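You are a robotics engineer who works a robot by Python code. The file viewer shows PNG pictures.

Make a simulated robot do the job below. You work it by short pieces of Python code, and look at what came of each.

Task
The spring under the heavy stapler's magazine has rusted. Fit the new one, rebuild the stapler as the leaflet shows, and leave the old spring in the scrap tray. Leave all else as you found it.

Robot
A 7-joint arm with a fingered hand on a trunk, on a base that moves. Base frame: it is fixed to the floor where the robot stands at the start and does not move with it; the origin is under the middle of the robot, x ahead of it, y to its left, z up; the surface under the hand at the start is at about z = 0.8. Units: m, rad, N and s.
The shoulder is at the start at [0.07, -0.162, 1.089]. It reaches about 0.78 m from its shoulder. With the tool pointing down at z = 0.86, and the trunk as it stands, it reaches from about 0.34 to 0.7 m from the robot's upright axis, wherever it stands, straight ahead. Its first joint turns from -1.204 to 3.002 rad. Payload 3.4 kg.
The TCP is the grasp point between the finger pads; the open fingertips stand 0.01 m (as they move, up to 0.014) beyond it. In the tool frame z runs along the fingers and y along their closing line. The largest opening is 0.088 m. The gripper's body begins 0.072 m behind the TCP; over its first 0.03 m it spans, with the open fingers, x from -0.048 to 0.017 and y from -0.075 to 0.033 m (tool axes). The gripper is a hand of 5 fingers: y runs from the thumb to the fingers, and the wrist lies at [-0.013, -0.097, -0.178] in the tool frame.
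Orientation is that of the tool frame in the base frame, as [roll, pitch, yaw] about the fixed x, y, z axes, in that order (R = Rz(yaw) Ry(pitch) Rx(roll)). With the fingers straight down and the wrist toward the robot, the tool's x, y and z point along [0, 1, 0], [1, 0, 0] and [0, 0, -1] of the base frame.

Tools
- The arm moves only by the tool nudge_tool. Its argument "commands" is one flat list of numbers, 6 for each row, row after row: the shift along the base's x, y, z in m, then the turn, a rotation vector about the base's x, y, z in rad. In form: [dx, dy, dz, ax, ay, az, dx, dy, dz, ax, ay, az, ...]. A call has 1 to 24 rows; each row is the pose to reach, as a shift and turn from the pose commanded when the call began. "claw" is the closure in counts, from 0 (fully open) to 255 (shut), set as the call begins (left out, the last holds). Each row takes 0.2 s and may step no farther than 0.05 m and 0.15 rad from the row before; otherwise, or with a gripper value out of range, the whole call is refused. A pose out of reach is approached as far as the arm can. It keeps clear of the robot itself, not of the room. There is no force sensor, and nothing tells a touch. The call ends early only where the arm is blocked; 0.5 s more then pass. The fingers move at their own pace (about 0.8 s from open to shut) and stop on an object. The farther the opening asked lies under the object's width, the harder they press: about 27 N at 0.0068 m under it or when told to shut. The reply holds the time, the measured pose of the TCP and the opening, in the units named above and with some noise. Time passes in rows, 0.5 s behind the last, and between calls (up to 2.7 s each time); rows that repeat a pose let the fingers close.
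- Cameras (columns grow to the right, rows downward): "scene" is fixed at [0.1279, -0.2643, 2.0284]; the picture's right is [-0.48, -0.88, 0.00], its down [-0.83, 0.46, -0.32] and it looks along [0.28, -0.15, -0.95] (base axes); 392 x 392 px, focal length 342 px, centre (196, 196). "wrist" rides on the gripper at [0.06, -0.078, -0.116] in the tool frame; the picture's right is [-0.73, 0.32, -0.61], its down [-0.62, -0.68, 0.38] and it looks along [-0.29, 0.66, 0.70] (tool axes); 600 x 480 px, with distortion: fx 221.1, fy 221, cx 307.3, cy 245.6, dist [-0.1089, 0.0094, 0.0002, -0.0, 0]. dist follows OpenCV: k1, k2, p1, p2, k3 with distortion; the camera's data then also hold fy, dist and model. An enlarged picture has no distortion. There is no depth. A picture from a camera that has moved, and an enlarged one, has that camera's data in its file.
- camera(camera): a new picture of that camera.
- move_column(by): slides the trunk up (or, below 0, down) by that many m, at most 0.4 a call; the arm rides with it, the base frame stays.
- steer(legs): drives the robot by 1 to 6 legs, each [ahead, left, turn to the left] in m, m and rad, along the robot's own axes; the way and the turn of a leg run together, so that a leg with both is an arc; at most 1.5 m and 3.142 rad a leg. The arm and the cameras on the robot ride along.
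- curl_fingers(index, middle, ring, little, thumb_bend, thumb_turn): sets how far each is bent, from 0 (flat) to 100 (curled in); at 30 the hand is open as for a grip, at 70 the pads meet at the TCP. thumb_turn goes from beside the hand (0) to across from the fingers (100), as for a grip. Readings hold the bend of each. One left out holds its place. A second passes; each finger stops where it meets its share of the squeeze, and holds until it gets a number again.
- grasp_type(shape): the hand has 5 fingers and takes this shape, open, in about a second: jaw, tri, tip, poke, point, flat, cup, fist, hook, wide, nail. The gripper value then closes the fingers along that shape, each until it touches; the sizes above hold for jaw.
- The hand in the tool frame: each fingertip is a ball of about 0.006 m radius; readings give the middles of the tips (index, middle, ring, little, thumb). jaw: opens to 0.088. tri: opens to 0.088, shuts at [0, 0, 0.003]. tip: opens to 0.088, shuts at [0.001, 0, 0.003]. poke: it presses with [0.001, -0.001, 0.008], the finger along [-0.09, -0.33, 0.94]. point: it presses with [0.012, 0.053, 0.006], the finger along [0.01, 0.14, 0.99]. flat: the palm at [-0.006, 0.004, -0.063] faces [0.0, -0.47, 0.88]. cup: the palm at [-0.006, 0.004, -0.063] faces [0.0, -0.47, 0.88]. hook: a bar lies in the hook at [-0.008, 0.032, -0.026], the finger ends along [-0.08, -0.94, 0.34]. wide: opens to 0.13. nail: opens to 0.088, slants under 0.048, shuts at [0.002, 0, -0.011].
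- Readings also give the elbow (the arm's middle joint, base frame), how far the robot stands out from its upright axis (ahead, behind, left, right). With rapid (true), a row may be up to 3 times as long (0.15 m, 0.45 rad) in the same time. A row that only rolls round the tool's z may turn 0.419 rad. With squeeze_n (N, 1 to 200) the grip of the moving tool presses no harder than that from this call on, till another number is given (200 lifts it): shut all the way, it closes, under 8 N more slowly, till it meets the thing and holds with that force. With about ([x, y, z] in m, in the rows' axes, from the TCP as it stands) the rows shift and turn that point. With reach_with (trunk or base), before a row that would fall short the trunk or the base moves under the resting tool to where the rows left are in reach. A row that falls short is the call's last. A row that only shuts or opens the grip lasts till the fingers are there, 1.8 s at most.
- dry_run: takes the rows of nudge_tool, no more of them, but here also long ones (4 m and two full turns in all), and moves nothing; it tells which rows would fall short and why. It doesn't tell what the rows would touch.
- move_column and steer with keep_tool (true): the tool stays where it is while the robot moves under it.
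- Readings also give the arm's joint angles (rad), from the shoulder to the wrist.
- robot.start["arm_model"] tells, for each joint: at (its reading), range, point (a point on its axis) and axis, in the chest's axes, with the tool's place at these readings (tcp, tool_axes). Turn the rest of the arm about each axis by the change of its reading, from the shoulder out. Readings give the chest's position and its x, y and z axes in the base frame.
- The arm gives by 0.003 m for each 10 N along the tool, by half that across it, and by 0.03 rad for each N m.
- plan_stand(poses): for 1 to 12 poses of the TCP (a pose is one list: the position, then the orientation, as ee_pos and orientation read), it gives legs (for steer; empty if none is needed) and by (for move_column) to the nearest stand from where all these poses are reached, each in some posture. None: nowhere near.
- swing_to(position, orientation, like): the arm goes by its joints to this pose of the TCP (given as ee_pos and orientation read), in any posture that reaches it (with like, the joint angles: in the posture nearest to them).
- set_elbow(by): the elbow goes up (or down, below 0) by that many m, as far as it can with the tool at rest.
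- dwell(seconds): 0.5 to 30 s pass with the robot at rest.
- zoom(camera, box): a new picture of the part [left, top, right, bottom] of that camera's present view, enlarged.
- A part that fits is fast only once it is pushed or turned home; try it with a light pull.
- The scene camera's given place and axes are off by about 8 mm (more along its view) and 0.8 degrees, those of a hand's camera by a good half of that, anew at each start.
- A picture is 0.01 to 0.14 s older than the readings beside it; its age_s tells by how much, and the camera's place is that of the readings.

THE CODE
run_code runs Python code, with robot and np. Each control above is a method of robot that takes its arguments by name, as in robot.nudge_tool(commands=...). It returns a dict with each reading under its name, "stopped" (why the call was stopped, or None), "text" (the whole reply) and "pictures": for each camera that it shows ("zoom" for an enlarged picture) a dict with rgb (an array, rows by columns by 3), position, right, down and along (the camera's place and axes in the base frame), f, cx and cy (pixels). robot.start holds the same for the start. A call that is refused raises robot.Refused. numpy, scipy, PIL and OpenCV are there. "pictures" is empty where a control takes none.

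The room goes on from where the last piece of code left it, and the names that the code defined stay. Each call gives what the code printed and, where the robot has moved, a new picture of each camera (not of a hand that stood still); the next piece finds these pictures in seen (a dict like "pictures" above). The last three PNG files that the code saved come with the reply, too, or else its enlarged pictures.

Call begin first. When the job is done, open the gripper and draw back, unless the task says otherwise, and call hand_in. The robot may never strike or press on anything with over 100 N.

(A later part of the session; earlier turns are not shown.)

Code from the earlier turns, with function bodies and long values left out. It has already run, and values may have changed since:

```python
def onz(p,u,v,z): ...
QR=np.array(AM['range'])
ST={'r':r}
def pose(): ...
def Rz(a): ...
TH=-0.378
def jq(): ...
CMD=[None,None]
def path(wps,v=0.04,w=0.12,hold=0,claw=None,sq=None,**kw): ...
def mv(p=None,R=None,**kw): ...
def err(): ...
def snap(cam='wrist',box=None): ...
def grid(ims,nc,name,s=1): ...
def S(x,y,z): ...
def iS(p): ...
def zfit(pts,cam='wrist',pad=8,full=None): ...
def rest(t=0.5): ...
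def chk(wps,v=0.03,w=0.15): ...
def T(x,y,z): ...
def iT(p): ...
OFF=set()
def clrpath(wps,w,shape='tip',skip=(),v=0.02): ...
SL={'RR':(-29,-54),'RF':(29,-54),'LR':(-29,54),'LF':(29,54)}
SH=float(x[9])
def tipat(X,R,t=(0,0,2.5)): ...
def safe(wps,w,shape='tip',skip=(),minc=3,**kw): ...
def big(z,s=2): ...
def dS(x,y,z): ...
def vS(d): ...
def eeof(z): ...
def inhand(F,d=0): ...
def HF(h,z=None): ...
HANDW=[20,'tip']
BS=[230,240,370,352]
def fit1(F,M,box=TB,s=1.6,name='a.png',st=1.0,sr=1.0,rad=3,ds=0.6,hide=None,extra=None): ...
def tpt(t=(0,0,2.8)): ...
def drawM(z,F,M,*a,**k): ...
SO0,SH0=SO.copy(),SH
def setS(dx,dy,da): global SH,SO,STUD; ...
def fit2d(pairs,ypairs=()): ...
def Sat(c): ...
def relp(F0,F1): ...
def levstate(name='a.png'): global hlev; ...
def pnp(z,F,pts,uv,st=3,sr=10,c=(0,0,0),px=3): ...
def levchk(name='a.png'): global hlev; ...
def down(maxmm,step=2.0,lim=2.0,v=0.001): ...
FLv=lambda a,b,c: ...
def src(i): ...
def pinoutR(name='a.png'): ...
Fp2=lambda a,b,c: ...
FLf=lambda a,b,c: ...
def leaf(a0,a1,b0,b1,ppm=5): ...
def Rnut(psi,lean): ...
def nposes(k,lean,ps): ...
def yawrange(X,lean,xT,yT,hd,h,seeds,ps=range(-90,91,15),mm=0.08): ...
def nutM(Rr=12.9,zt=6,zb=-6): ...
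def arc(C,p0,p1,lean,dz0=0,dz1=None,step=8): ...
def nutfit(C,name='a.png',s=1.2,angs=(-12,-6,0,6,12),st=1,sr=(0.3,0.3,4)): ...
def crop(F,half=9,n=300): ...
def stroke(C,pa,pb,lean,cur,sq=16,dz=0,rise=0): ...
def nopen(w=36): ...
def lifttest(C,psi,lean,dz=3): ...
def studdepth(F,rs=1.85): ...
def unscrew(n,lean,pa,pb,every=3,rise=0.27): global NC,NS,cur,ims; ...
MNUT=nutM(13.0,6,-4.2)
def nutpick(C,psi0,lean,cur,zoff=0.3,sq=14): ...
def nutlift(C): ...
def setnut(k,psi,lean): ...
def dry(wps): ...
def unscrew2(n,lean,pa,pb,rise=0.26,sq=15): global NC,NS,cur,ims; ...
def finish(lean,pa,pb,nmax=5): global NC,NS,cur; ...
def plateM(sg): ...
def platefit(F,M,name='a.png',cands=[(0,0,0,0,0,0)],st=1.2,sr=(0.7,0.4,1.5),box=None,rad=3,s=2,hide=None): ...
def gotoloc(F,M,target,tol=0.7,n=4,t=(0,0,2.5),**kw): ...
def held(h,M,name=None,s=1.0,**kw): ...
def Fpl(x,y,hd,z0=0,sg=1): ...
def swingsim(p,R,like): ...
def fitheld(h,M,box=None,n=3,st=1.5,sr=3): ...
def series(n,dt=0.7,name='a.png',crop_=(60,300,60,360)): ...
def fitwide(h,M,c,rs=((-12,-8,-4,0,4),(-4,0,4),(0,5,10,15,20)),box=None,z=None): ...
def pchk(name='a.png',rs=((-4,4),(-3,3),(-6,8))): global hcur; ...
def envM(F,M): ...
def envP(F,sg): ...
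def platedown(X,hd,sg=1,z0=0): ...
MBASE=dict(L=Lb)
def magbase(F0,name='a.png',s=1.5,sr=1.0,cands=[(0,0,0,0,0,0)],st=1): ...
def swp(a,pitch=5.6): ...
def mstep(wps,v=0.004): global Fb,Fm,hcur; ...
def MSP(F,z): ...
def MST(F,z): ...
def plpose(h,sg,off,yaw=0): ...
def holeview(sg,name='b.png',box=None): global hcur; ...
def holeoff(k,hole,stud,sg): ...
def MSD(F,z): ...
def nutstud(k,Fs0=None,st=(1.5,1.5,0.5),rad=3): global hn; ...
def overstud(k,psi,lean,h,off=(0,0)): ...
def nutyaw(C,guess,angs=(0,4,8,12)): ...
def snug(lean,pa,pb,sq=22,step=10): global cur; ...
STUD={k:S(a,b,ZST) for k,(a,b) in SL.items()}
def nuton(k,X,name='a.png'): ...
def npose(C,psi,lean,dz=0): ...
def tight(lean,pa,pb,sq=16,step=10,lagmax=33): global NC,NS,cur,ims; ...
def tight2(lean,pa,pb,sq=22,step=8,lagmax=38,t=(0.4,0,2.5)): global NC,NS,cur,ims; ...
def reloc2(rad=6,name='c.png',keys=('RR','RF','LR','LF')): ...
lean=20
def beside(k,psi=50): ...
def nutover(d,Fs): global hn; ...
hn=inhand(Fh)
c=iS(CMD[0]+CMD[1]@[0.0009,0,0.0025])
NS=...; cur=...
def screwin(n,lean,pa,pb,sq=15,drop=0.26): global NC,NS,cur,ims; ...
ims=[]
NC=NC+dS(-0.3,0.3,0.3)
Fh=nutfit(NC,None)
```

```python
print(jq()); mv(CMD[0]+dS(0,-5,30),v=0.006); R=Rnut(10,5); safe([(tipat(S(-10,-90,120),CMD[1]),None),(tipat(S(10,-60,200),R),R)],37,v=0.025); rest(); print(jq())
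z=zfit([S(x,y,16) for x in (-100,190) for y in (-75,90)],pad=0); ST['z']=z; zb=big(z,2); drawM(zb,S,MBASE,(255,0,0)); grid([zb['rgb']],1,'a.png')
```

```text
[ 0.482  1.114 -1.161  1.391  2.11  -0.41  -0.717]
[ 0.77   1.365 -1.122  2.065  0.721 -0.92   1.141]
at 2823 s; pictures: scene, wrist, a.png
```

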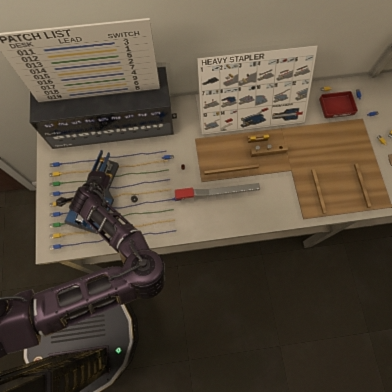

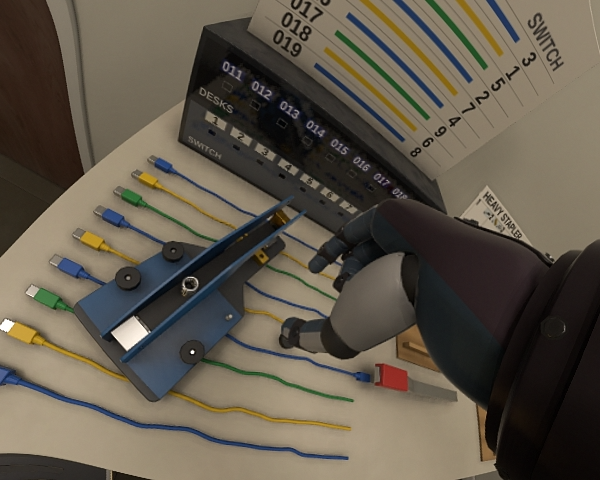

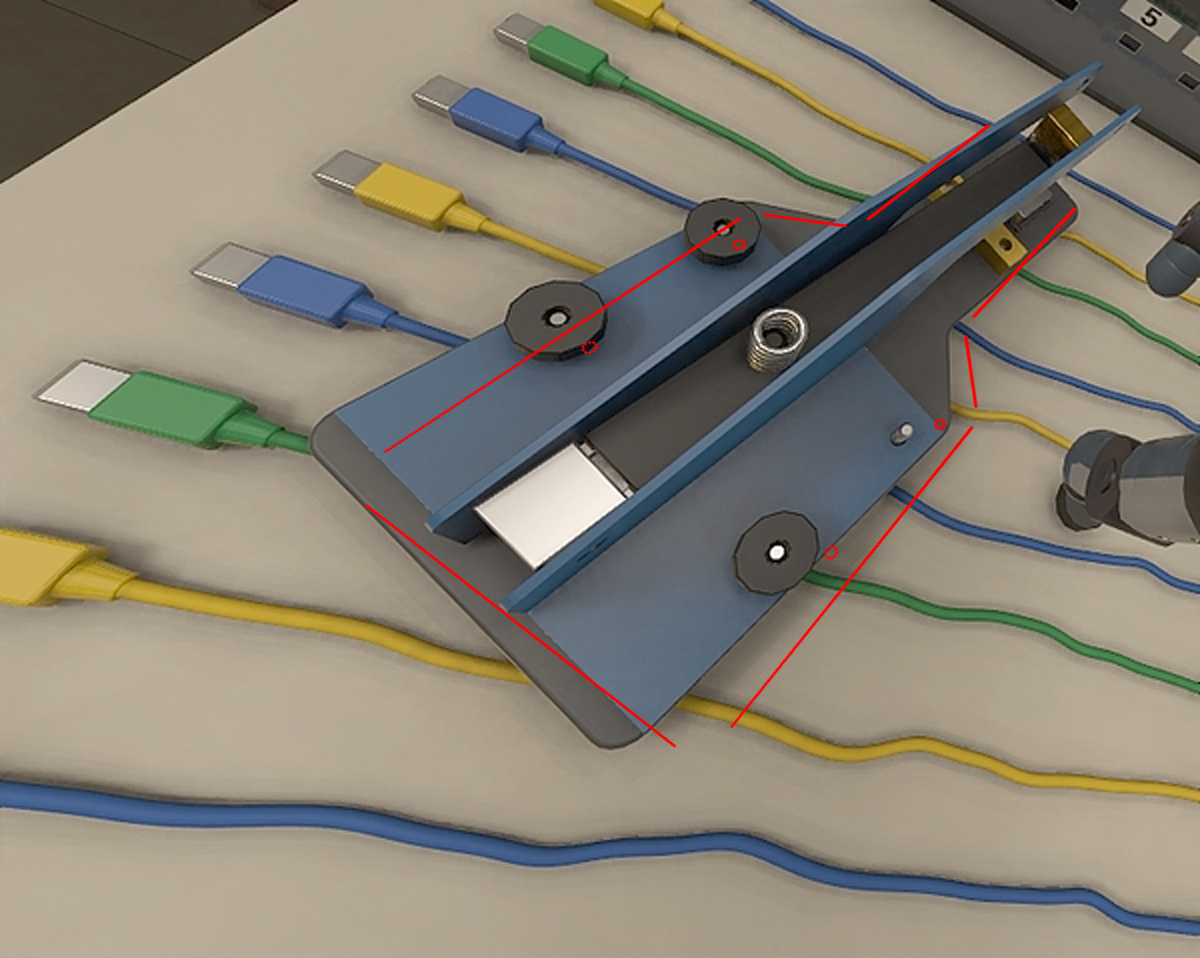

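```python
prs=[(SL[k],iS(onz(zb,*uv,STUD[k][2]))) for k,uv in dict(LF=(724,229),LR=(558,318),RF=(907,430),RR=(777,552)).items()]; r=fit2d(prs); setS(*r[:3]); r=reloc2(3)
print(iT(S(0,0,0)),np.degrees(SH-TH),iT(S(190,0,0)))
```

```text
fit2d [-4.8  11.24 -5.63] [-0.1 -0.1  0.1 -0.1  0.   0.1 -0.   0.1]
stapler now off its first place by [-5.1 17.4  0. ] -5.99
fit2d [-0.21 -0.14  0.01] [ 0.1 -0.  -0.1  0.  -0.  -0.   0.  -0. ]
[638.9693 113.2294   0.    ] -25.962304256371805 [809.7949  30.0513   0.    ]
at 2823 s; pictures: c.png
```

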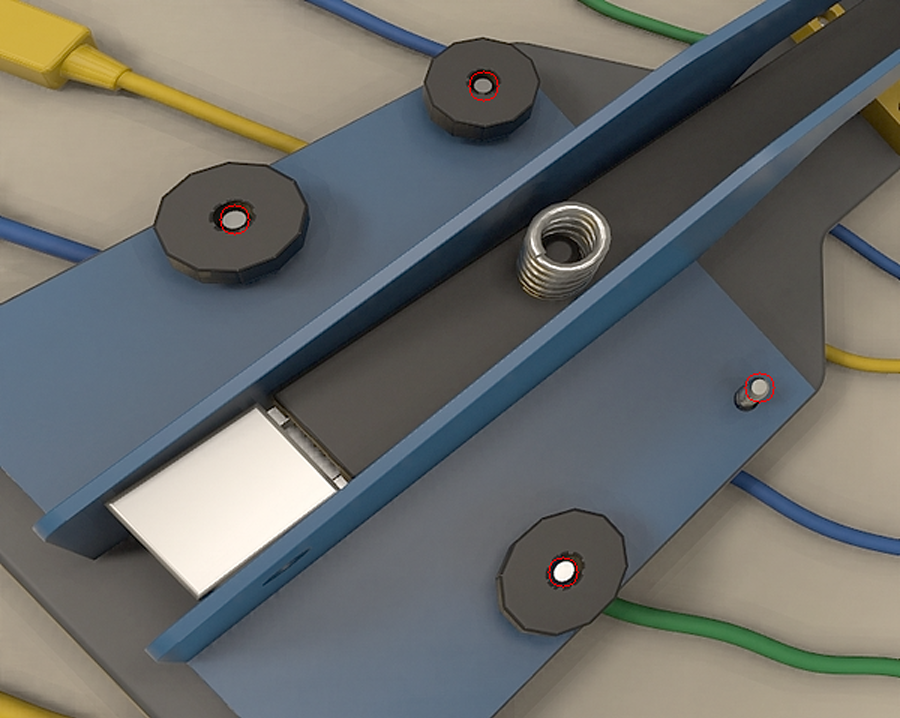

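```python
_path0=path
def path(wps,**kw):
    ok=_path0(wps,**kw)
    if not ok and STRICT: raise Exception('row fell short')
    return ok
STRICT=True
def tight2(lean,pa,pb,sq=22,step=8,lagmax=38,t=(0.4,0,2.5)):
    global NC,NS,cur,ims
    if abs(cur-pa)>0.5: path(arc(NC,cur,pa,lean),w=0.15)
    cur=pa; C=NC.copy(); assert jq()[5]<-0.25,jq()
    for i in range(4):
        y00,Fh=nutyaw(C,0,(-12,-6,0,6,12)); e=Fh(0,0,0.3)-tpt(t); assert np.linalg.norm(e[:2])<0.004,e
        if np.linalg.norm(e[:2])<0.0006 or i==3: break
        C=C+e*[0.7,0.7,0.4]; mv(npose(C,pa,lean)[0],v=0.002)
    assert np.linalg.norm(e[:2])<0.0015,e
    mv(claw=255,sq=sq); HANDW[0]=22; y0,Fh=nutyaw(C,y00,(-5,0,5)); y=y0; out=[0]; ims.append(crop(Fh,22,300)); tp=[]; X0=Fh(0,0,0)
    while cur>pb+0.5:
        s=min(step,cur-pb); path(arc(C,cur,cur-s,lean),w=0.1); cur-=s; y,Fh=nutyaw(C,y-s/2,(-7,-2,2,6)); out.append(round(y-y0)); f=ST['r']['fingertips']; tp.append((round(f[0][0]*1000),round(f[4][0]*1000),round(ST['r']['grip_width']*1000)))
        if (pa-cur)-(y0-y)>lagmax or ST['r']['grip_width']<0.0138 or np.linalg.norm((Fh(0,0,0)-X0)[:2])>0.003: break
    ims.append(crop(Fh,22,300)); nopen(37); y,Fh=nutyaw(C,y,(-4,0,4)); NS+=1; NC=NC-[0,0,0.00026*(y0-y)/95]
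    print('stroke',NS,'hand',cur-pa,'off',vS(e),vS(C-NC),'nut',out,'net',round(y-y00,1),'yaw mod 30',round((y+15)%30-15,1),'at',relp(S,Fh)[0],tp,jq().round(1)); return y00-y
setS(*r[:3]); NC=S(-29,-53.8,31.2); w=[npose(NC,8,20,90),npose(NC,8,20,14)]; print(chk(w+[npose(NC,8,20)]+arc(NC,8,-42,20)),clrpath(w+[npose(NC,8,20)]+arc(NC,8,-42,20),37)); safe(w,37,v=0.02); rest(); cur=8; print(jq())
Fh=nutfit(NC,None,st=2); print(studdepth(Fh)); NC=NC+(Fh(0,0,0)-tpt((0.4,0,2.5)))*[0.7,0.7,0]; mv(npose(NC,8,20)[0],v=0.004); ims=[]
for i in range(5):
    if tight2(lean,8,-42,sq=21,lagmax=39)<3: break
grid(ims[1::2],4,'a.png')
```

```text
stapler now off its first place by [-5.3 17.3  0. ] -5.98
(0.087, 0.955, array([-0.09,  0.57, -0.39,  1.86, -0.22, -1.33,  1.88])) (4.4, 'index', 'plateR')
[ 0.358  1.18  -1.166  1.824  0.051 -0.546  1.827]
   nut [-29.9 -54.1  29.3] [ 0.1  0.3 13.9] tip-nut [ 0.  -0.1 10.6] err [-0.4  0.9 -3.5] [-0.3  0.2  0.2] w 0.0374
(3.0, -3.3)
stroke 17 hand -50 off [ 0.3 -0.   1.3] [0.2 0.5 1. ] nut [0, -3, -3, -15, -22, -32, -35, -37] net -33.0 yaw mod 30 13.1 at [-30.9 -53.9  30.3] [(2, -1, 20), (2, -2, 19), (1, -1, 19), (1, 1, 18), (1, 1, 18), (1, 1, 18), (1, 1, 18)] [ 0.2  0.9 -0.9  1.9 -0.  -1.4  2.3]
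stroke 18 hand -48 off [0.3 0.4 1.2] [0. 0. 0.] nut [0, 0, 0, -1, -7, -9, -8] net -8.0 yaw mod 30 5.0 at [-30.6 -52.7  30.7] [(1, 0, 21), (2, -2, 20), (1, -3, 20), (3, -3, 19), (0, 1, 19), (0, -2, 19)] [ 0.2  0.9 -0.9  1.9 -0.  -1.4  2.3]
stroke 19 hand -50 off [0.4 0.3 1.2] [-1.2 -0.4  1.6] nut [0, 1, -1, 0, -7, -20, -32, -32] net -29.9 yaw mod 30 5.1 at [-31.3 -52.8  31.4] [(0, 0, 21), (3, 0, 22), (3, -3, 19), (3, -1, 19), (0, 2, 18), (0, 2, 18), (0, 2, 18)] [ 0.2  0.9 -0.9  1.9 -0.1 -1.4  2.3]
stroke 20 hand -40 off [ 0.1 -0.   1.2] [ 0.  0. -0.] nut [0, 0, -1, -2, -2, -1] net 1.2 yaw mod 30 7.0 at [-30.1 -54.6  29.7] [(0, -2, 17), (0, -6, 16), (0, -1, 16), (1, -3, 16), (0, -4, 16)] [ 0.2  0.9 -1.   1.9 -0.1 -1.2  2.2]
at 2869 s; pictures: scene, wrist, a.png
```

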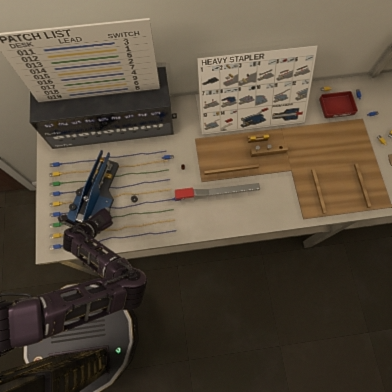

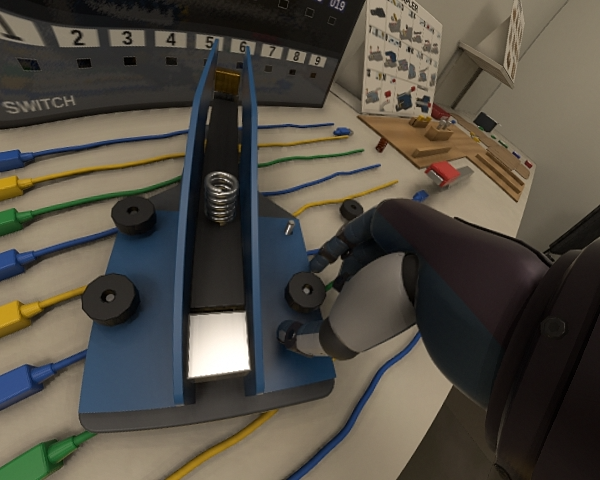

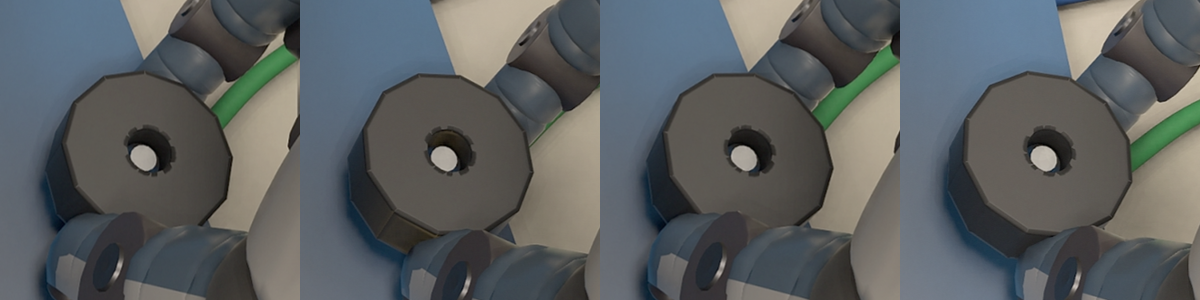

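```python
OFF.discard('nutRR'); X0=SO0+Rz(SH0)@np.array([-0.029,-0.054,0]); dv=(X0-S(-29,-54,0))*[1,1,0]; print(vS(dv))
path(arc(NC,cur,-10,lean),w=0.15); cur=-10; Fh=nutfit(NC,None); e=Fh(0,0,0.5)-tpt((0.4,0,2.5)); mv(CMD[0]+e*0.7,v=0.002)
mv(claw=255,sq=20); HANDW[0]=22; p0=CMD[0].copy(); R0=CMD[1].copy()
for k in (0.3,0.6,0.85,1.05):
    mv(p0+dv*k,Rz(np.radians(5*k))@R0,v=0.001); Fh=nutfit(CMD[0]+CMD[1]@[0.0005,0,0.0025]+err()[0],None,st=2.5)
    if np.linalg.norm(err()[0])>0.006 or ST['r']['grip_width']<0.0138: break
mv(CMD[0]+err()[0]*[0.7,0.7,0],v=0.001); nopen(37); mv(CMD[0]+[0,0,0.03],v=0.006); R=Rnut(10,5); safe([(tipat(S(10,-70,200),R),R)],37,v=0.025,minc=-5); rest()
z=zfit([S(x,y,16) for x in (-100,190) for y in (-90,75)],pad=0); ST['z']=z; zb=big(z,2); drawM(zb,S,MBASE,(255,0,0)); grid([zb['rgb']],1,'a.png')
```

```text
[ 12.9 -19.4   0. ]
   nut [-29.8 -54.6  31.8] [-0.1  0.1  6.5] tip-nut [ 0.5 -1.5 -1.6] err [ 0.4 -0.7 -1.1] [0.1 0.4 0.2] w 0.0369
   nut [-30.2 -55.1  30.9] [ 0.3 -0.1  7.1] tip-nut [ 0.6 -3.  -0.9] err [-1.   1.6 -2.6] [ 0.1 -0.   0.2] w 0.02
   nut [-20.2 -64.8  30.2] [ 0.1 -0.1 11.6] tip-nut [ 0.6 -0.1  0.5] err [ 3.6 -0.6 -0.7] [-0.2 -0.1 -0.2] w 0.0122
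at 2882 s; pictures: scene, wrist, a.png
```

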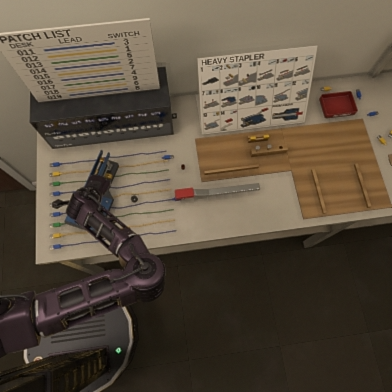

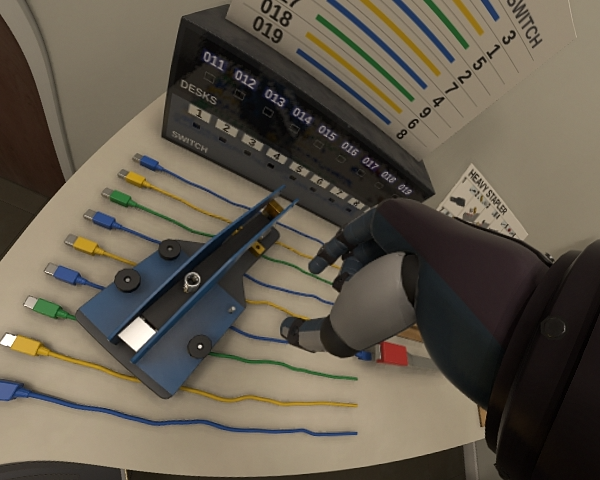

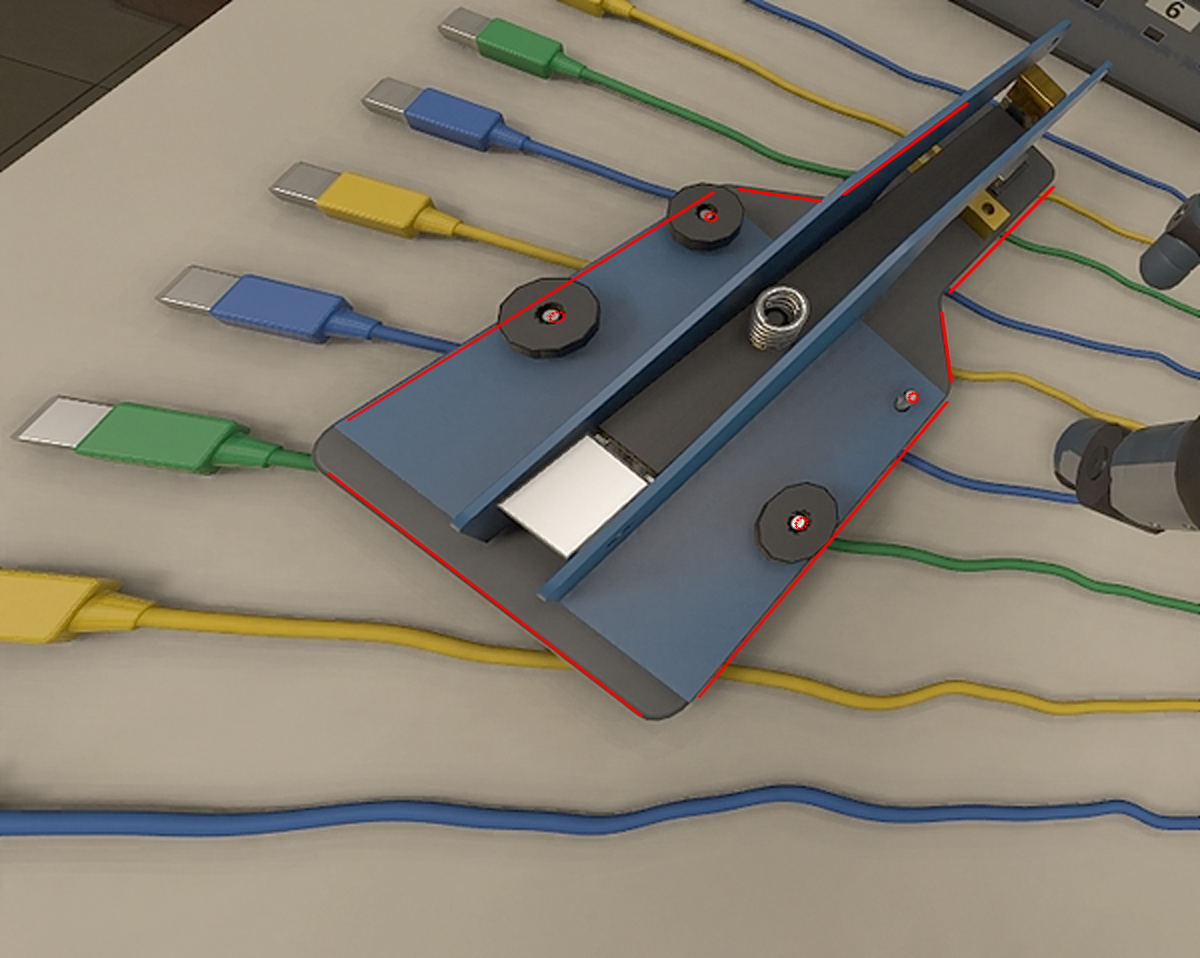

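```python
r=reloc2(4,name='c.png'); setS(*r[:3])
C=T(645,-45.3,9.3); w=[npose(C,10,20,110),npose(C,10,20,18)]; print(chk(w+[npose(C,10,20)]),clrpath(w,37)); safe(w,37,v=0.025); rest(); print(jq())
Fh=nutfit(C,None,st=2); C=Fh(0,0,0); print(iT(C))
psi=nutpick(C,5,20,10,zoff=1.2,sq=12); print(psi); mv(CMD[0]+[0,0,0.03],v=0.005); OFF.add('pRF')
Fh=nutfit(CMD[0]+CMD[1]@[0,0,0.0035],None,sr=(3,3,4)); hn=inhand(Fh)
w=[(CMD[0]+[0,0,0.025],None),overstud('RF',10,20,70,(0,-25))]; print(chk(w),clrpath(w,22)); safe(w,22,v=0.015); Fh,Fs,d=beside('RF',10); grid([ST['zb']['rgb']],1,'b.png'); print(jq())
```

```text
fit2d [-0.45  1.33  0.16] [ 0.1  0.4 -0.   0.2  0.  -0.2 -0.1 -0.3]
stapler now off its first place by [-5.6 18.7  0. ] -5.83
(0.475, 0.933, array([ 0.4 ,  1.04, -0.99,  1.13,  1.71, -0.22,  0.02])) (9.7, 'index', 'pRF')
[ 0.564  1.127 -1.267  1.218  1.62  -0.134  0.255]
   nut [  74.  -139.3    9. ] [0.1 0.4 1.8] tip-nut [ 0.1 -2.2 15.8] err [ 0.3 -0.8 -3. ] [-0.3  0.1  0.1] w 0.0361
[644.8988 -43.0212   8.9989]
   nut [  73.9 -139.3    9.1] [0.1 0.3 1.5] tip-nut [ 0.2 -2.2 15.7] err [ 0.3 -0.8 -3. ] [-0.3  0.1  0.1] w 0.0361
   nut [  73.1 -140.8    8.1] [0.1 0.1 5.1] tip-nut [-0.5  0.9 -1. ] err [ 0.4  0.8 -1.7] [-0.3  0.1  0.1] w 0.0361
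   nut [  74.1 -140.3    8.5] [-0.1  0.   2.7] tip-nut [ 0.3 -1.1 -0.1] err [ 0.4 -0.  -1.8] [-0.3  0.1  0.2] w 0.0361
   nut [  73.6 -140.6    8.7] [ 0.  -0.1  0.1] tip-nut [ 0.9 -0.9 -0.2] err [ 0.5  0.  -1.7] [-0.3  0.1  0.1] w 0.0193
16.5
   nut [  73.5 -140.7   37.5] [-0.1 -0.8  0.1] tip-nut [ 1.1 -0.9 -0.5] err [-0.6 -0.4 -3.4] [-0.3  0.1  0.1] w 0.0191
(0.854, 0.99, array([ 0.3 ,  1.18, -0.89,  1.66,  0.62, -0.43,  1.2 ])) (37.8, 'index', 'studs')
  stud [ 28.1 -55.5  33.8] nut [ 37.8 -66.8  46.3] [-0.1 -0.5 -6.2] stud-nut [-9.7 11.3 -2.6]
[ 0.36   1.096 -0.949  1.562  0.597 -0.415  1.182]
at 2896 s; pictures: scene, wrist, c.png, a.png, b.png
```

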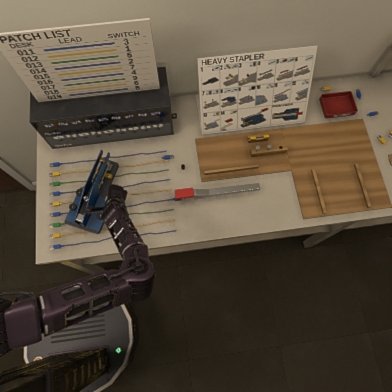

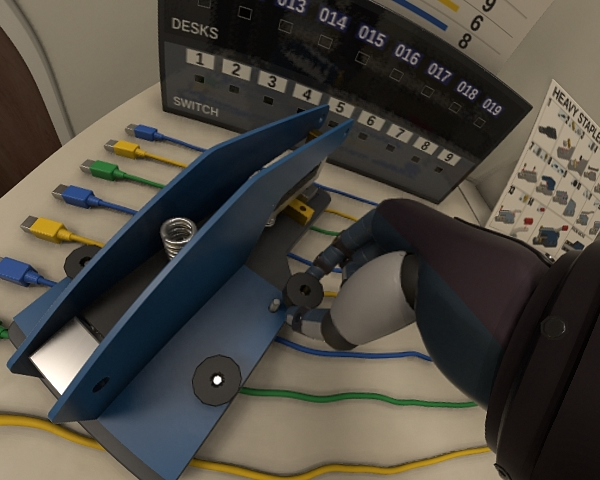

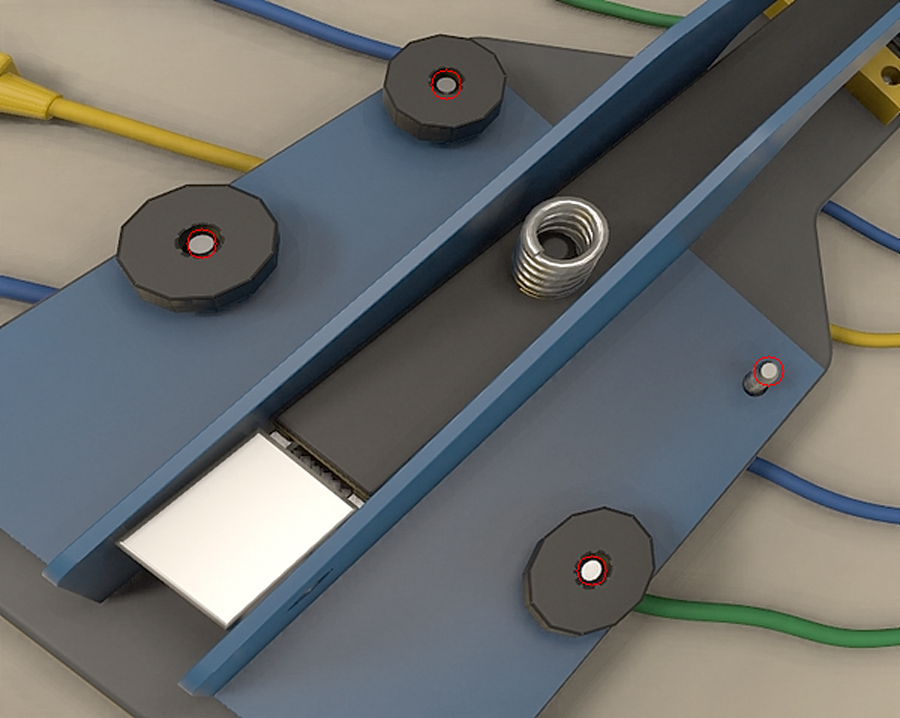

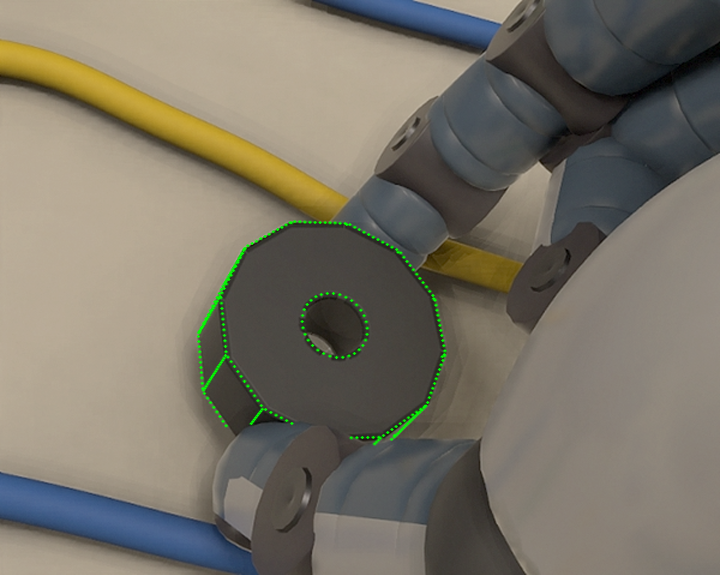

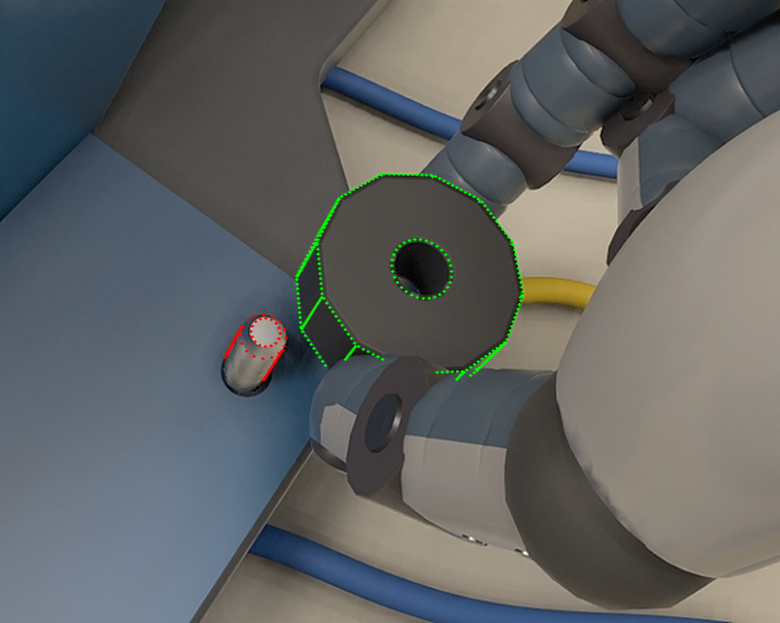

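```python
def ezz(): return ((pose()[0][2]+eeof(snap())[0][2])/2-CMD[0][2])*1000
mv(CMD[0]+dS(0,0,1.5)); mv(CMD[0]+dS(d[0],d[1],0),v=0.003); rest(); e0=ezz(); rest(); e0=(e0+ezz())/2; print('e0',e0)
mv(CMD[0]+dS(0,0,d[2]-1.5+1),v=0.002); g=down(8,step=2,lim=2.2)
Fh=fit1(HF(hn,snap()),MNUT,box=BS,s=1.3,name='a.png',st=0.7,sr=2,rad=1.5); print(relp(S,Fh),iS(CMD[0]+CMD[1]@[0.0009,0,0.0025]),ezz()-e0)
if g<8 or ezz()-e0>2:
    p0=CMD[0].copy(); ok=False
    for rad in (1.0,1.9):
        for a in range(0,360,45):
            mv(p0+dS(rad*np.cos(np.radians(a)),rad*np.sin(np.radians(a)),0),v=0.0008); l=ezz()-e0; print(rad,a,round(l,1))
            if l<0.6: ok=True; break
        if ok: break
```

```text
e0 -2.315819333590041
   down 2 lag -1.8 (start -1.9 ) z 45.6
   down 4 lag -2.7 (start -1.9 ) z 42.7
   down 6 lag -2.9 (start -1.9 ) z 40.6
   down 8 lag -1.8 (start -1.9 ) z 39.7
(array([ 30., -56.,  37.]), array([-0.1, -0.6, -6.2])) [ 29.8658 -56.9012  39.4382] 0.513670743873762
at 2903 s; pictures: scene, wrist, a.png
```

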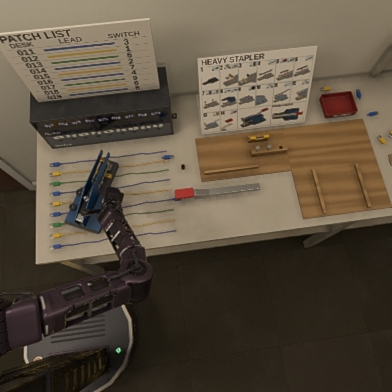

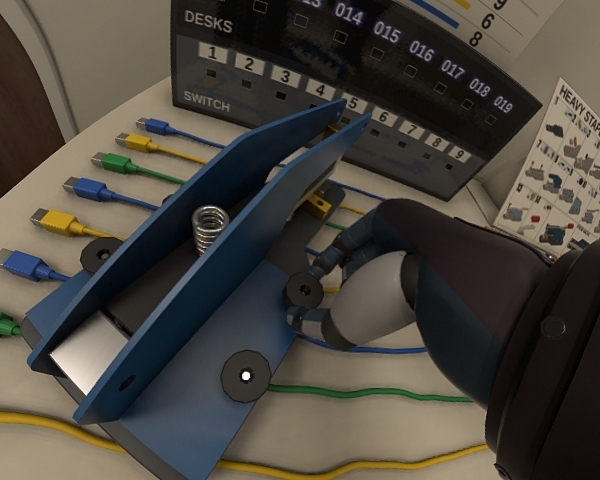

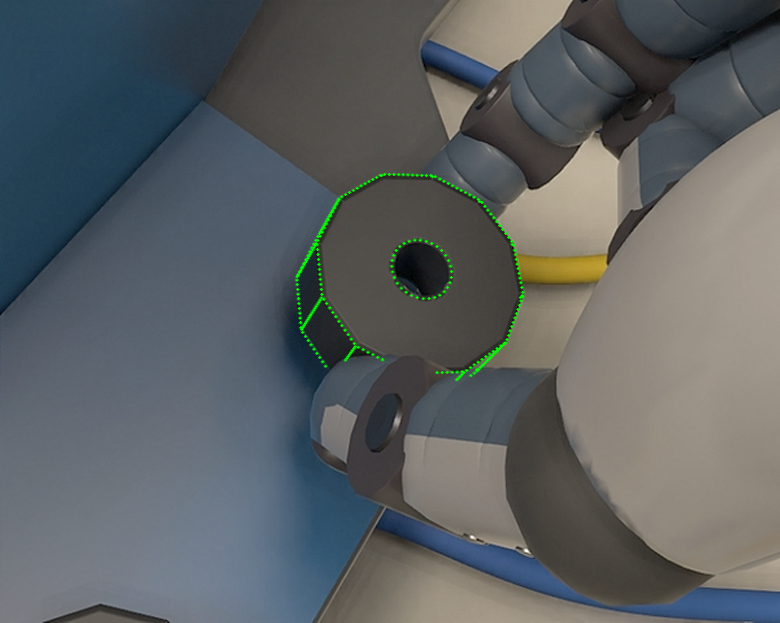

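```python
g=down(6,step=1.5,lim=1.6); c=iS(CMD[0]+CMD[1]@[0.0009,0,0.0025]); print(c,ezz()-e0)
NC=S(29.3,-55.8,c[2]+1.0); print(clrpath([npose(NC,10,20)]+arc(NC,10,-44,20),37),chk([npose(NC,10,20)]+arc(NC,10,-44,20)))
mv(npose(NC,10,lean)[0],v=0.001); path(arc(NC,10,-44,lean,0,-0.1),w=0.12); cur=-44; NS=1
Fh=nutfit(NC,None); ims=[crop(Fh,14,250)]; nopen(37); Fh=nutfit(NC,None); print(studdepth(Fh),jq())
def screwin2(n,pa,pb,sq=14):
    global NC,NS,cur
    for i in range(n):
        path(arc(NC,cur,pa,lean),w=0.15); cur=pa; assert jq()[5]<-0.2,jq()
        Fh=nutfit(NC,None) if i%3==0 else None
        if Fh is not None:
            e=Fh(0,0,0.3)-tpt((0.5,0,2.5)); assert np.linalg.norm(e[:2])<0.004; NC=NC+e*[0.5,0.5,0.3]; mv(npose(NC,pa,lean)[0]); ims.append(crop(Fh,14,250)); print('      depth',NS,studdepth(Fh),jq().round(1))
        drop=(pa-pb)/380; stroke(NC,pa,pb,lean,cur,sq=sq,rise=-drop); cur=pb; NC=NC-[0,0,drop/1000]; NS+=1; wd=ST['r']['grip_width']; nopen(37); assert wd>0.013,wd
screwin2(9,10,-44); grid(ims,7,'a.png')
```

```text
down 1.5 lag -3.0 (start -1.8 ) z 37.0
   down 3.0 lag -1.6 (start -1.8 ) z 36.9
   down 4.5 lag -0.5 (start -1.8 ) z 36.5
   down 6.0 lag 0.7 (start -1.8 ) z 36.2
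[ 29.8658 -56.9012  33.4382] 3.0380557936996455
(9.1, 'thumb', 'plateR') (0.132, 0.958, array([ 0.06,  0.52, -0.33,  1.69, -0.16, -1.28,  1.79]))
   nut [ 28.  -54.2  33.7] [ 0.1 -0.1 -0.6] tip-nut [-0.9 -1.  -1.4] err [-0.5  0.6 -1.2] [-0.3  0.1  0.4] w 0.0186
   nut [ 28.1 -54.9  34. ] [-0.   0.1 -0.1] tip-nut [-0.5 -0.3 -3.1] err [-0.3  0.  -3.2] [-0.2  0.1  0.3] w 0.0377
(6.6, -3.4) [ 0.134  0.663 -0.545  1.691 -0.086 -1.307  1.972]
   nut [ 29.6 -55.3  34.1] [ 0.1 -0.1  0.2] tip-nut [ 1.1 -1.6 -3.3] err [ 0.2 -1.7 -0.8] [-0.3  0.3  0.3] w 0.0374
      depth 1 (6.7, -3.4) [ 0.3  1.  -0.9  1.6  0.5 -0.4  1.2]
   nut [ 29.2 -55.3  34.2] [ 0.  -0.   6.2] tip-nut [ 0.4 -0.9 -2. ] err [ 1.2 -0.8 -1.6] [-0.5 -0.1  0.2] w 0.037
      depth 4 (6.2, -3.4) [ 0.3  1.  -0.9  1.6  0.5 -0.4  1.2]
   nut [ 28.4 -56.2  33.9] [  0.   -0.  -10.8] tip-nut [-0.5  0.5 -1.2] err [-0.4  0.8 -0.7] [-0.1  0.1  0.3] w 0.038
      depth 7 (5.9, -3.3) [ 0.3  1.  -0.8  1.6  0.6 -0.5  1.1]
at 2970 s; pictures: scene, wrist, a.png
```

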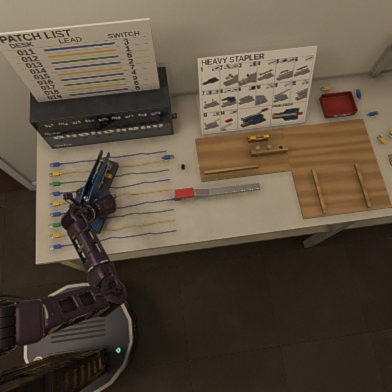

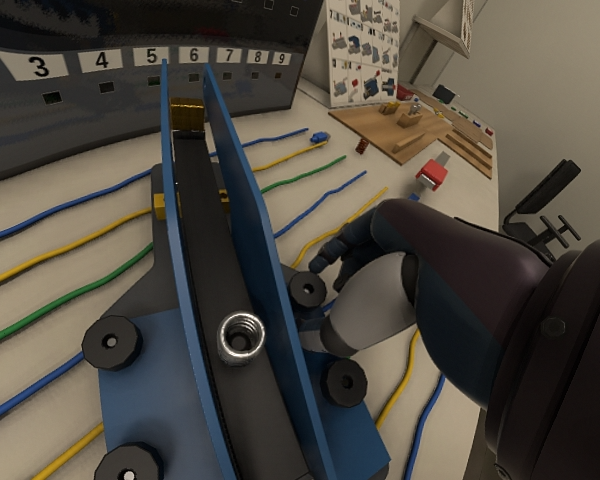

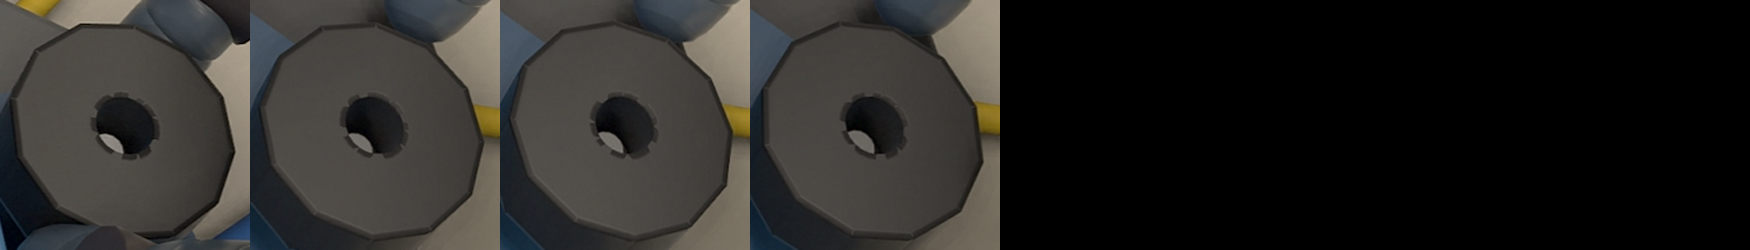

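```python
ims=[]; screwin2(15,10,-44); path(arc(NC,cur,10,lean),w=0.15); cur=10; Fh=nutfit(NC,None); print(studdepth(Fh)); ims.append(crop(Fh,14,250)); grid(ims,7,'a.png')
```

```text
nut [ 29.3 -54.5  33.3] [0.  0.1 1.6] tip-nut [-0.1 -0.1 -1.6] err [-0.5  0.4 -2. ] [-0.4 -0.1  0.3] w 0.0372
      depth 10 (5.7, -3.4) [ 0.2  1.  -0.8  1.6  0.6 -0.5  1.1]
   nut [ 28.  -55.   33.2] [  0.1  -0.  -12. ] tip-nut [ 0.4 -0.6 -1.1] err [-0.7 -1.3 -1.5] [-0.3  0.   0.1] w 0.0364
      depth 13 (6.1, -3.9) [ 0.2  1.  -0.8  1.6  0.6 -0.5  1.1]
   nut [ 28.  -55.1  32.9] [ 0.  -0.   1.6] tip-nut [ 0.2 -0.9 -0.8] err [ 0.1 -1.7 -1.4] [-0.4  0.1  0.2] w 0.0379
      depth 16 (4.8, -3.3) [ 0.2  1.  -0.7  1.6  0.6 -0.5  1.1]
   nut [ 29.3 -54.6  33.4] [  0.   -0.  -10.5] tip-nut [-0.1  0.2 -0.3] err [-1.3  0.6 -1.4] [-0.3  0.   0.2] w 0.0378
      depth 19 (4.5, -3.3) [ 0.2  1.  -0.7  1.6  0.6 -0.5  1. ]
   nut [ 27.8 -55.2  31.4] [0.1 0.  0.4] tip-nut [ 1.1 -0.7  0.6] err [ 0.4 -0.1 -2.7] [-0.5 -0.1  0.2] w 0.0381
      depth 22 (4.1, -3.4) [ 0.2  1.  -0.7  1.6  0.6 -0.5  1. ]
   nut [ 28.3 -54.1  31.6] [ 0.1  0.1 10.3] tip-nut [-0.2 -0.8 -0. ] err [-0.4 -0.6 -1.3] [-0.5  0.1  0.1] w 0.0366
(3.6, -3.3)
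at 3074 s; pictures: scene, wrist, a.png
```

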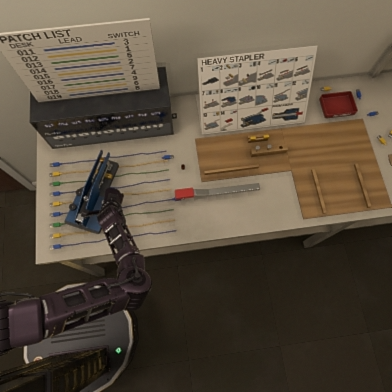

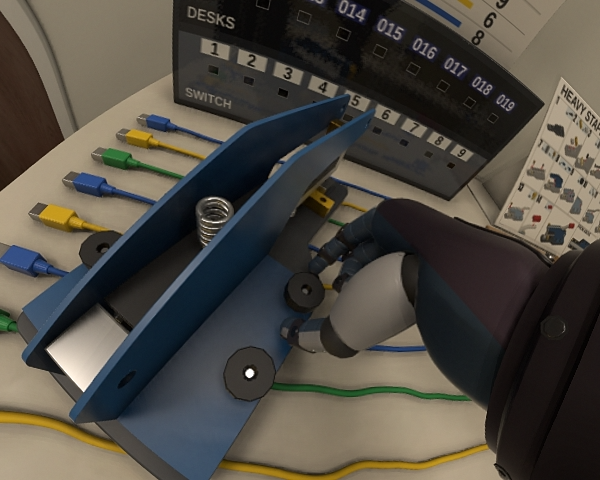

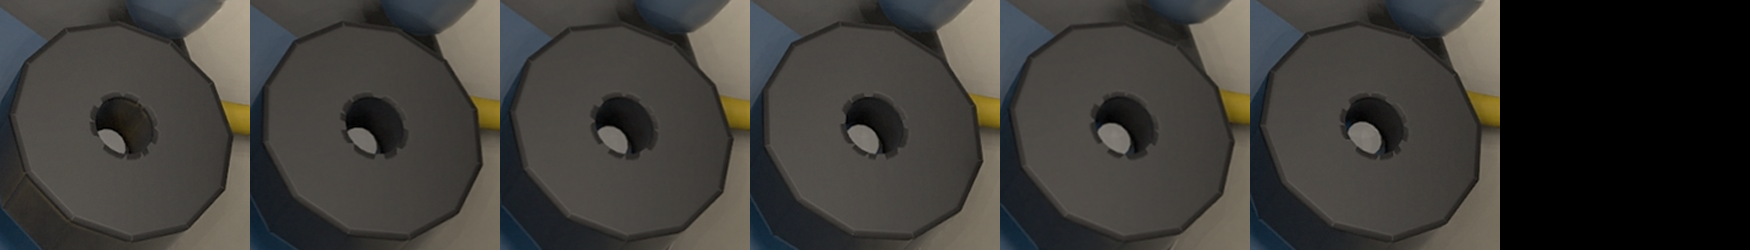

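```python
ims=[]
for i in range(10):
    if tight2(lean,10,-44,sq=20,lagmax=38,step=9)<3: break
Fh=nutfit(NC,None); print(studdepth(Fh)); grid(ims[0::2],5,'a.png')
```

```text
stroke 26 hand -54 off [-0.2  0.2 -0.5] [0.5 0.  0.2] nut [0, -8, -18, -24, -35, -44, -50] net -48.7 yaw mod 30 -8.4 at [ 27.1 -54.9  32.4] [(-1, 0, 16), (-1, 0, 16), (-1, 0, 16), (-1, 0, 16), (-1, 0, 16), (-1, 0, 16)] [ 0.   0.5 -0.3  1.7 -0.2 -1.3  1.7]
stroke 27 hand -54 off [-0.5 -0.4 -0.5] [0.  0.  0.1] nut [0, -2, -15, -24, -29, -37, -45] net -45.0 yaw mod 30 7.1 at [ 27.3 -54.3  31.8] [(0, -1, 15), (0, 0, 15), (0, 1, 15), (0, 0, 16), (0, 0, 16), (0, -1, 16)] [ 0.   0.5 -0.3  1.7 -0.2 -1.3  1.7]
stroke 28 hand -54 off [ 0.4 -0.2 -0.1] [0.  0.  0.1] nut [0, -4, -12, -18, -30, -42, -49] net -47.0 yaw mod 30 -10.4 at [ 27.4 -54.7  31.1] [(-1, -1, 17), (-1, -1, 16), (-1, -1, 16), (-1, -1, 16), (-1, 1, 17), (-1, 0, 16)] [ 0.   0.5 -0.3  1.7 -0.2 -1.3  1.7]
stroke 29 hand -54 off [ 0.3  0.3 -0. ] [ 1.1  0.2 -0.2] nut [0, -1, -13, -22, -31, -39, -45] net -44.6 yaw mod 30 6.7 at [ 28.3 -54.3  31. ] [(0, -1, 19), (0, 0, 18), (0, 0, 17), (0, 0, 17), (0, 0, 17), (0, 0, 17)] [ 0.   0.5 -0.3  1.7 -0.2 -1.3  1.7]
stroke 30 hand -54 off [ 0.6 -0.1  0.3] [0.  0.  0.1] nut [0, -4, -13, -22, -34, -43, -50] net -46.5 yaw mod 30 -9.8 at [ 27.6 -54.6  31.2] [(0, -1, 16), (0, 1, 15), (0, 1, 15), (-1, 2, 15), (-1, 1, 15), (0, 0, 15)] [ 0.   0.5 -0.3  1.7 -0.2 -1.3  1.7]
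stroke 31 hand -54 off [-0.1 -0.5  0.2] [0.  0.  0.1] nut [0, 1, -8, -19, -26, -38, -42] net -45.2 yaw mod 30 5.0 at [ 28.3 -54.3  31.2] [(0, -1, 19), (0, 0, 19), (0, 0, 19), (0, 0, 19), (0, 1, 19), (0, 1, 19)] [ 0.   0.5 -0.3  1.7 -0.2 -1.3  1.7]
stroke 32 hand -54 off [0.3 0.4 0.2] [ 0.7 -0.3 -0.1] nut [0, 0, -5, -16, -21, -32, -38] net -36.2 yaw mod 30 -1.4 at [ 27.  -55.3  30.9] [(1, -2, 17), (0, -2, 17), (0, -2, 17), (0, -2, 18), (0, 0, 18), (0, 0, 18)] [ 0.   0.5 -0.3  1.7 -0.2 -1.3  1.7]
stroke 33 hand -54 off [-0.3 -0.1  0.1] [0.7 0.2 0.1] nut [0, -1, -1, -10, -19, -24, -32] net -33.0 yaw mod 30 -3.4 at [ 28.2 -54.7  30.8] [(-1, -2, 20), (1, -4, 20), (1, -3, 19), (1, 0, 19), (2, -3, 19), (2, -2, 19)] [ 0.   0.5 -0.2  1.7 -0.2 -1.3  1.7]
stroke 34 hand -45 off [0.4 0.4 0.2] [ 1.   0.7 -0.2] nut [0, 0, 0, 1, -1, 0] net -1.6 yaw mod 30 -4.3 at [ 28.  -54.7  29.5] [(1, -3, 17), (0, -2, 17), (0, -4, 17), (1, -4, 17), (1, -4, 16)] [ 0.   0.5 -0.3  1.7 -0.1 -1.2  1.6]
   nut [ 27.9 -54.6  29.7] [ 0.1  0.1 -5.2] tip-nut [-0.1  1.  -0.7] err [-1.4  0.2 -1.1] [-0.1  0.4 -0. ] w 0.0405
(2.8, -3.3)
at 3163 s; pictures: scene, wrist, a.png
```

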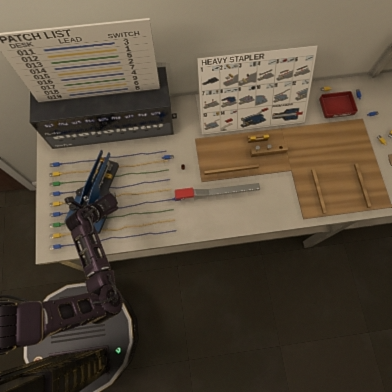

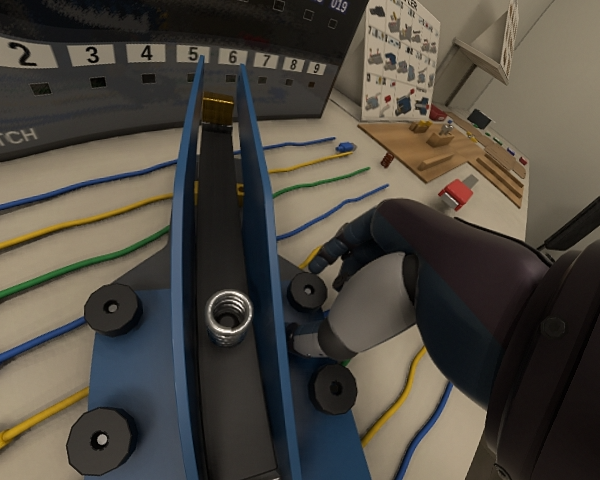

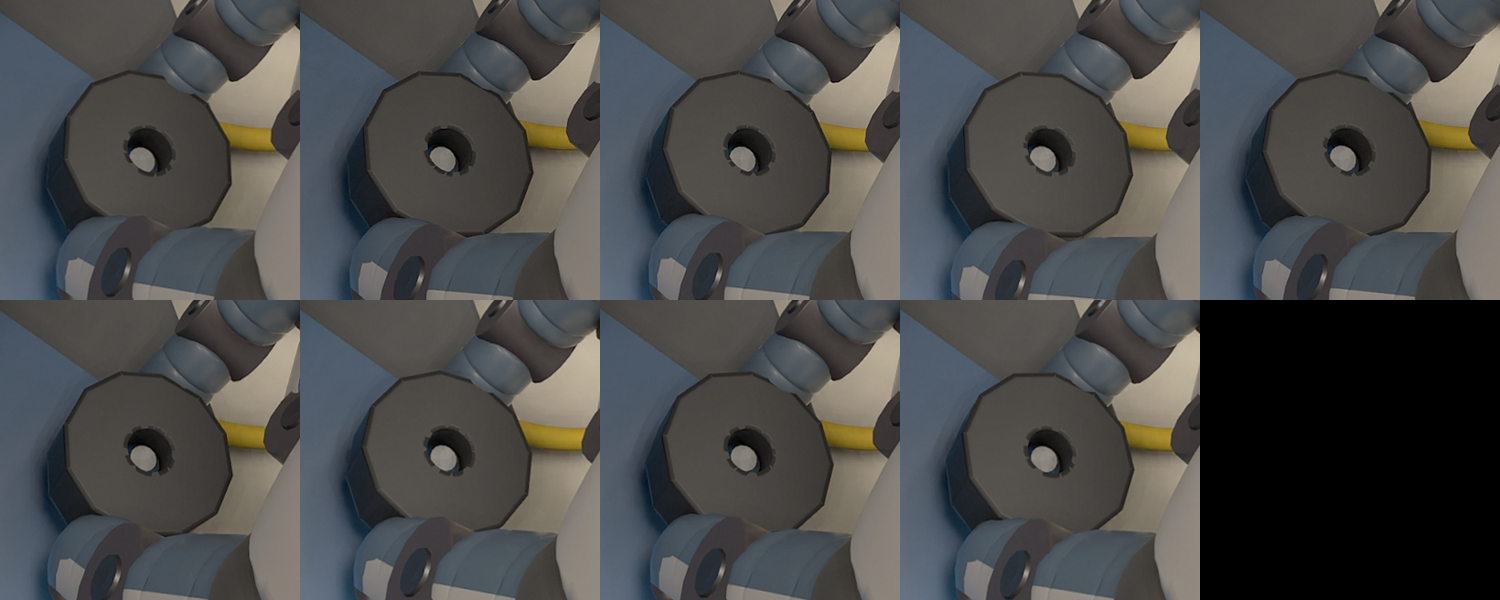

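```python
ims=[]; tight2(lean,10,-44,sq=22,lagmax=40,step=9); OFF.discard('nutRF')
path(arc(NC,cur,8,lean),w=0.15); mv(CMD[0]+[0,0,0.025],v=0.006); NC=S(-29.3,-54.3,32); w=[npose(NC,8,20,25),npose(NC,8,20,14)]; safe(w,37,v=0.02,skip=('nutRR',)); rest(); cur=8
Fh=nutfit(NC,None,st=2); print(studdepth(Fh)); NC=NC+(Fh(0,0,0)-tpt((0.4,0,2.5)))*[0.7,0.7,0]; mv(npose(NC,8,20)[0],v=0.004); n0=0
for i in range(6):
    if tight2(lean,8,-42,sq=22,lagmax=40,step=7)<3: n0+=1
    if n0==2: break
Fh=nutfit(NC,None); print(studdepth(Fh)); grid(ims[0::2],5,'a.png')
```

```text
stroke 35 hand -45 off [ 0.5  0.1 -0.7] [0. 0. 0.] nut [0, -1, 0, -3, -3, -2] net -5.2 yaw mod 30 -8.2 at [ 28.7 -54.6  30.9] [(0, -4, 17), (0, -5, 17), (0, 0, 16), (0, -2, 16), (0, -1, 14)] [ 0.   0.5 -0.3  1.7 -0.1 -1.2  1.6]
   nut [-28.8 -55.4  30. ] [0.2 0.1 6. ] tip-nut [-0.6 -0.1 13.4] err [-2.  -0.  -1.3] [-0.2 -0.1  0.1] w 0.0378
(2.9, -3.3)
stroke 36 hand -50 off [0.2 0.2 0.2] [ 0.5 -0.4  0.1] nut [0, -1, -2, -2, -9, -20, -26, -29, -29] net -28.2 yaw mod 30 8.0 at [-28.7 -54.1  30. ] [(1, -3, 16), (3, -3, 16), (3, -4, 16), (3, -3, 16), (3, -1, 16), (3, -1, 16), (0, 1, 16), (0, 3, 16)] [-0.1  0.4 -0.2  1.9 -0.3 -1.3  1.7]
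stroke 37 hand -49 off [0.1 0.2 0. ] [-0.4 -0.8  0. ] nut [0, 2, 0, 0, 1, 2, -2, -7] net -6.8 yaw mod 30 0.7 at [-30.  -55.1  30.1] [(0, -2, 18), (1, -4, 18), (1, -4, 17), (1, 0, 16), (0, 1, 16), (0, 0, 16), (0, -1, 16)] [-0.2  0.4 -0.2  1.9 -0.3 -1.3  1.7]
stroke 38 hand -42 off [-0.3 -0.4  0.8] [ 0.  0. -0.] nut [0, 0, 0, 0, 1, -1, 5] net 2.5 yaw mod 30 3.5 at [-28.7 -53.1  31.2] [(0, -3, 19), (1, -2, 18), (0, -3, 18), (0, -4, 18), (1, -4, 18), (2, 0, 13)] [-0.2  0.5 -0.2  1.9 -0.2 -1.2  1.6]
Traceback (most recent call last):
  File "code310", line 5, in <module>
    if tight2(lean,8,-42,sq=22,lagmax=40,step=7)<3: n0+=1
       ~~~~~~^^^^^^^^^^^^^^^^^^^^^^^^^^^^^^^^^^^
  File "code303", line 15, in tight2
    assert np.linalg.norm(e[:2])<0.0015,e
           ^^^^^^^^^^^^^^^^^^^^^^^^^^^^
AssertionError: [-0.0011 -0.0021 -0.0003]
at 3212 s; pictures: scene, wrist, 3893_zoom.png, 3895_zoom.png, 3897_zoom.png
```

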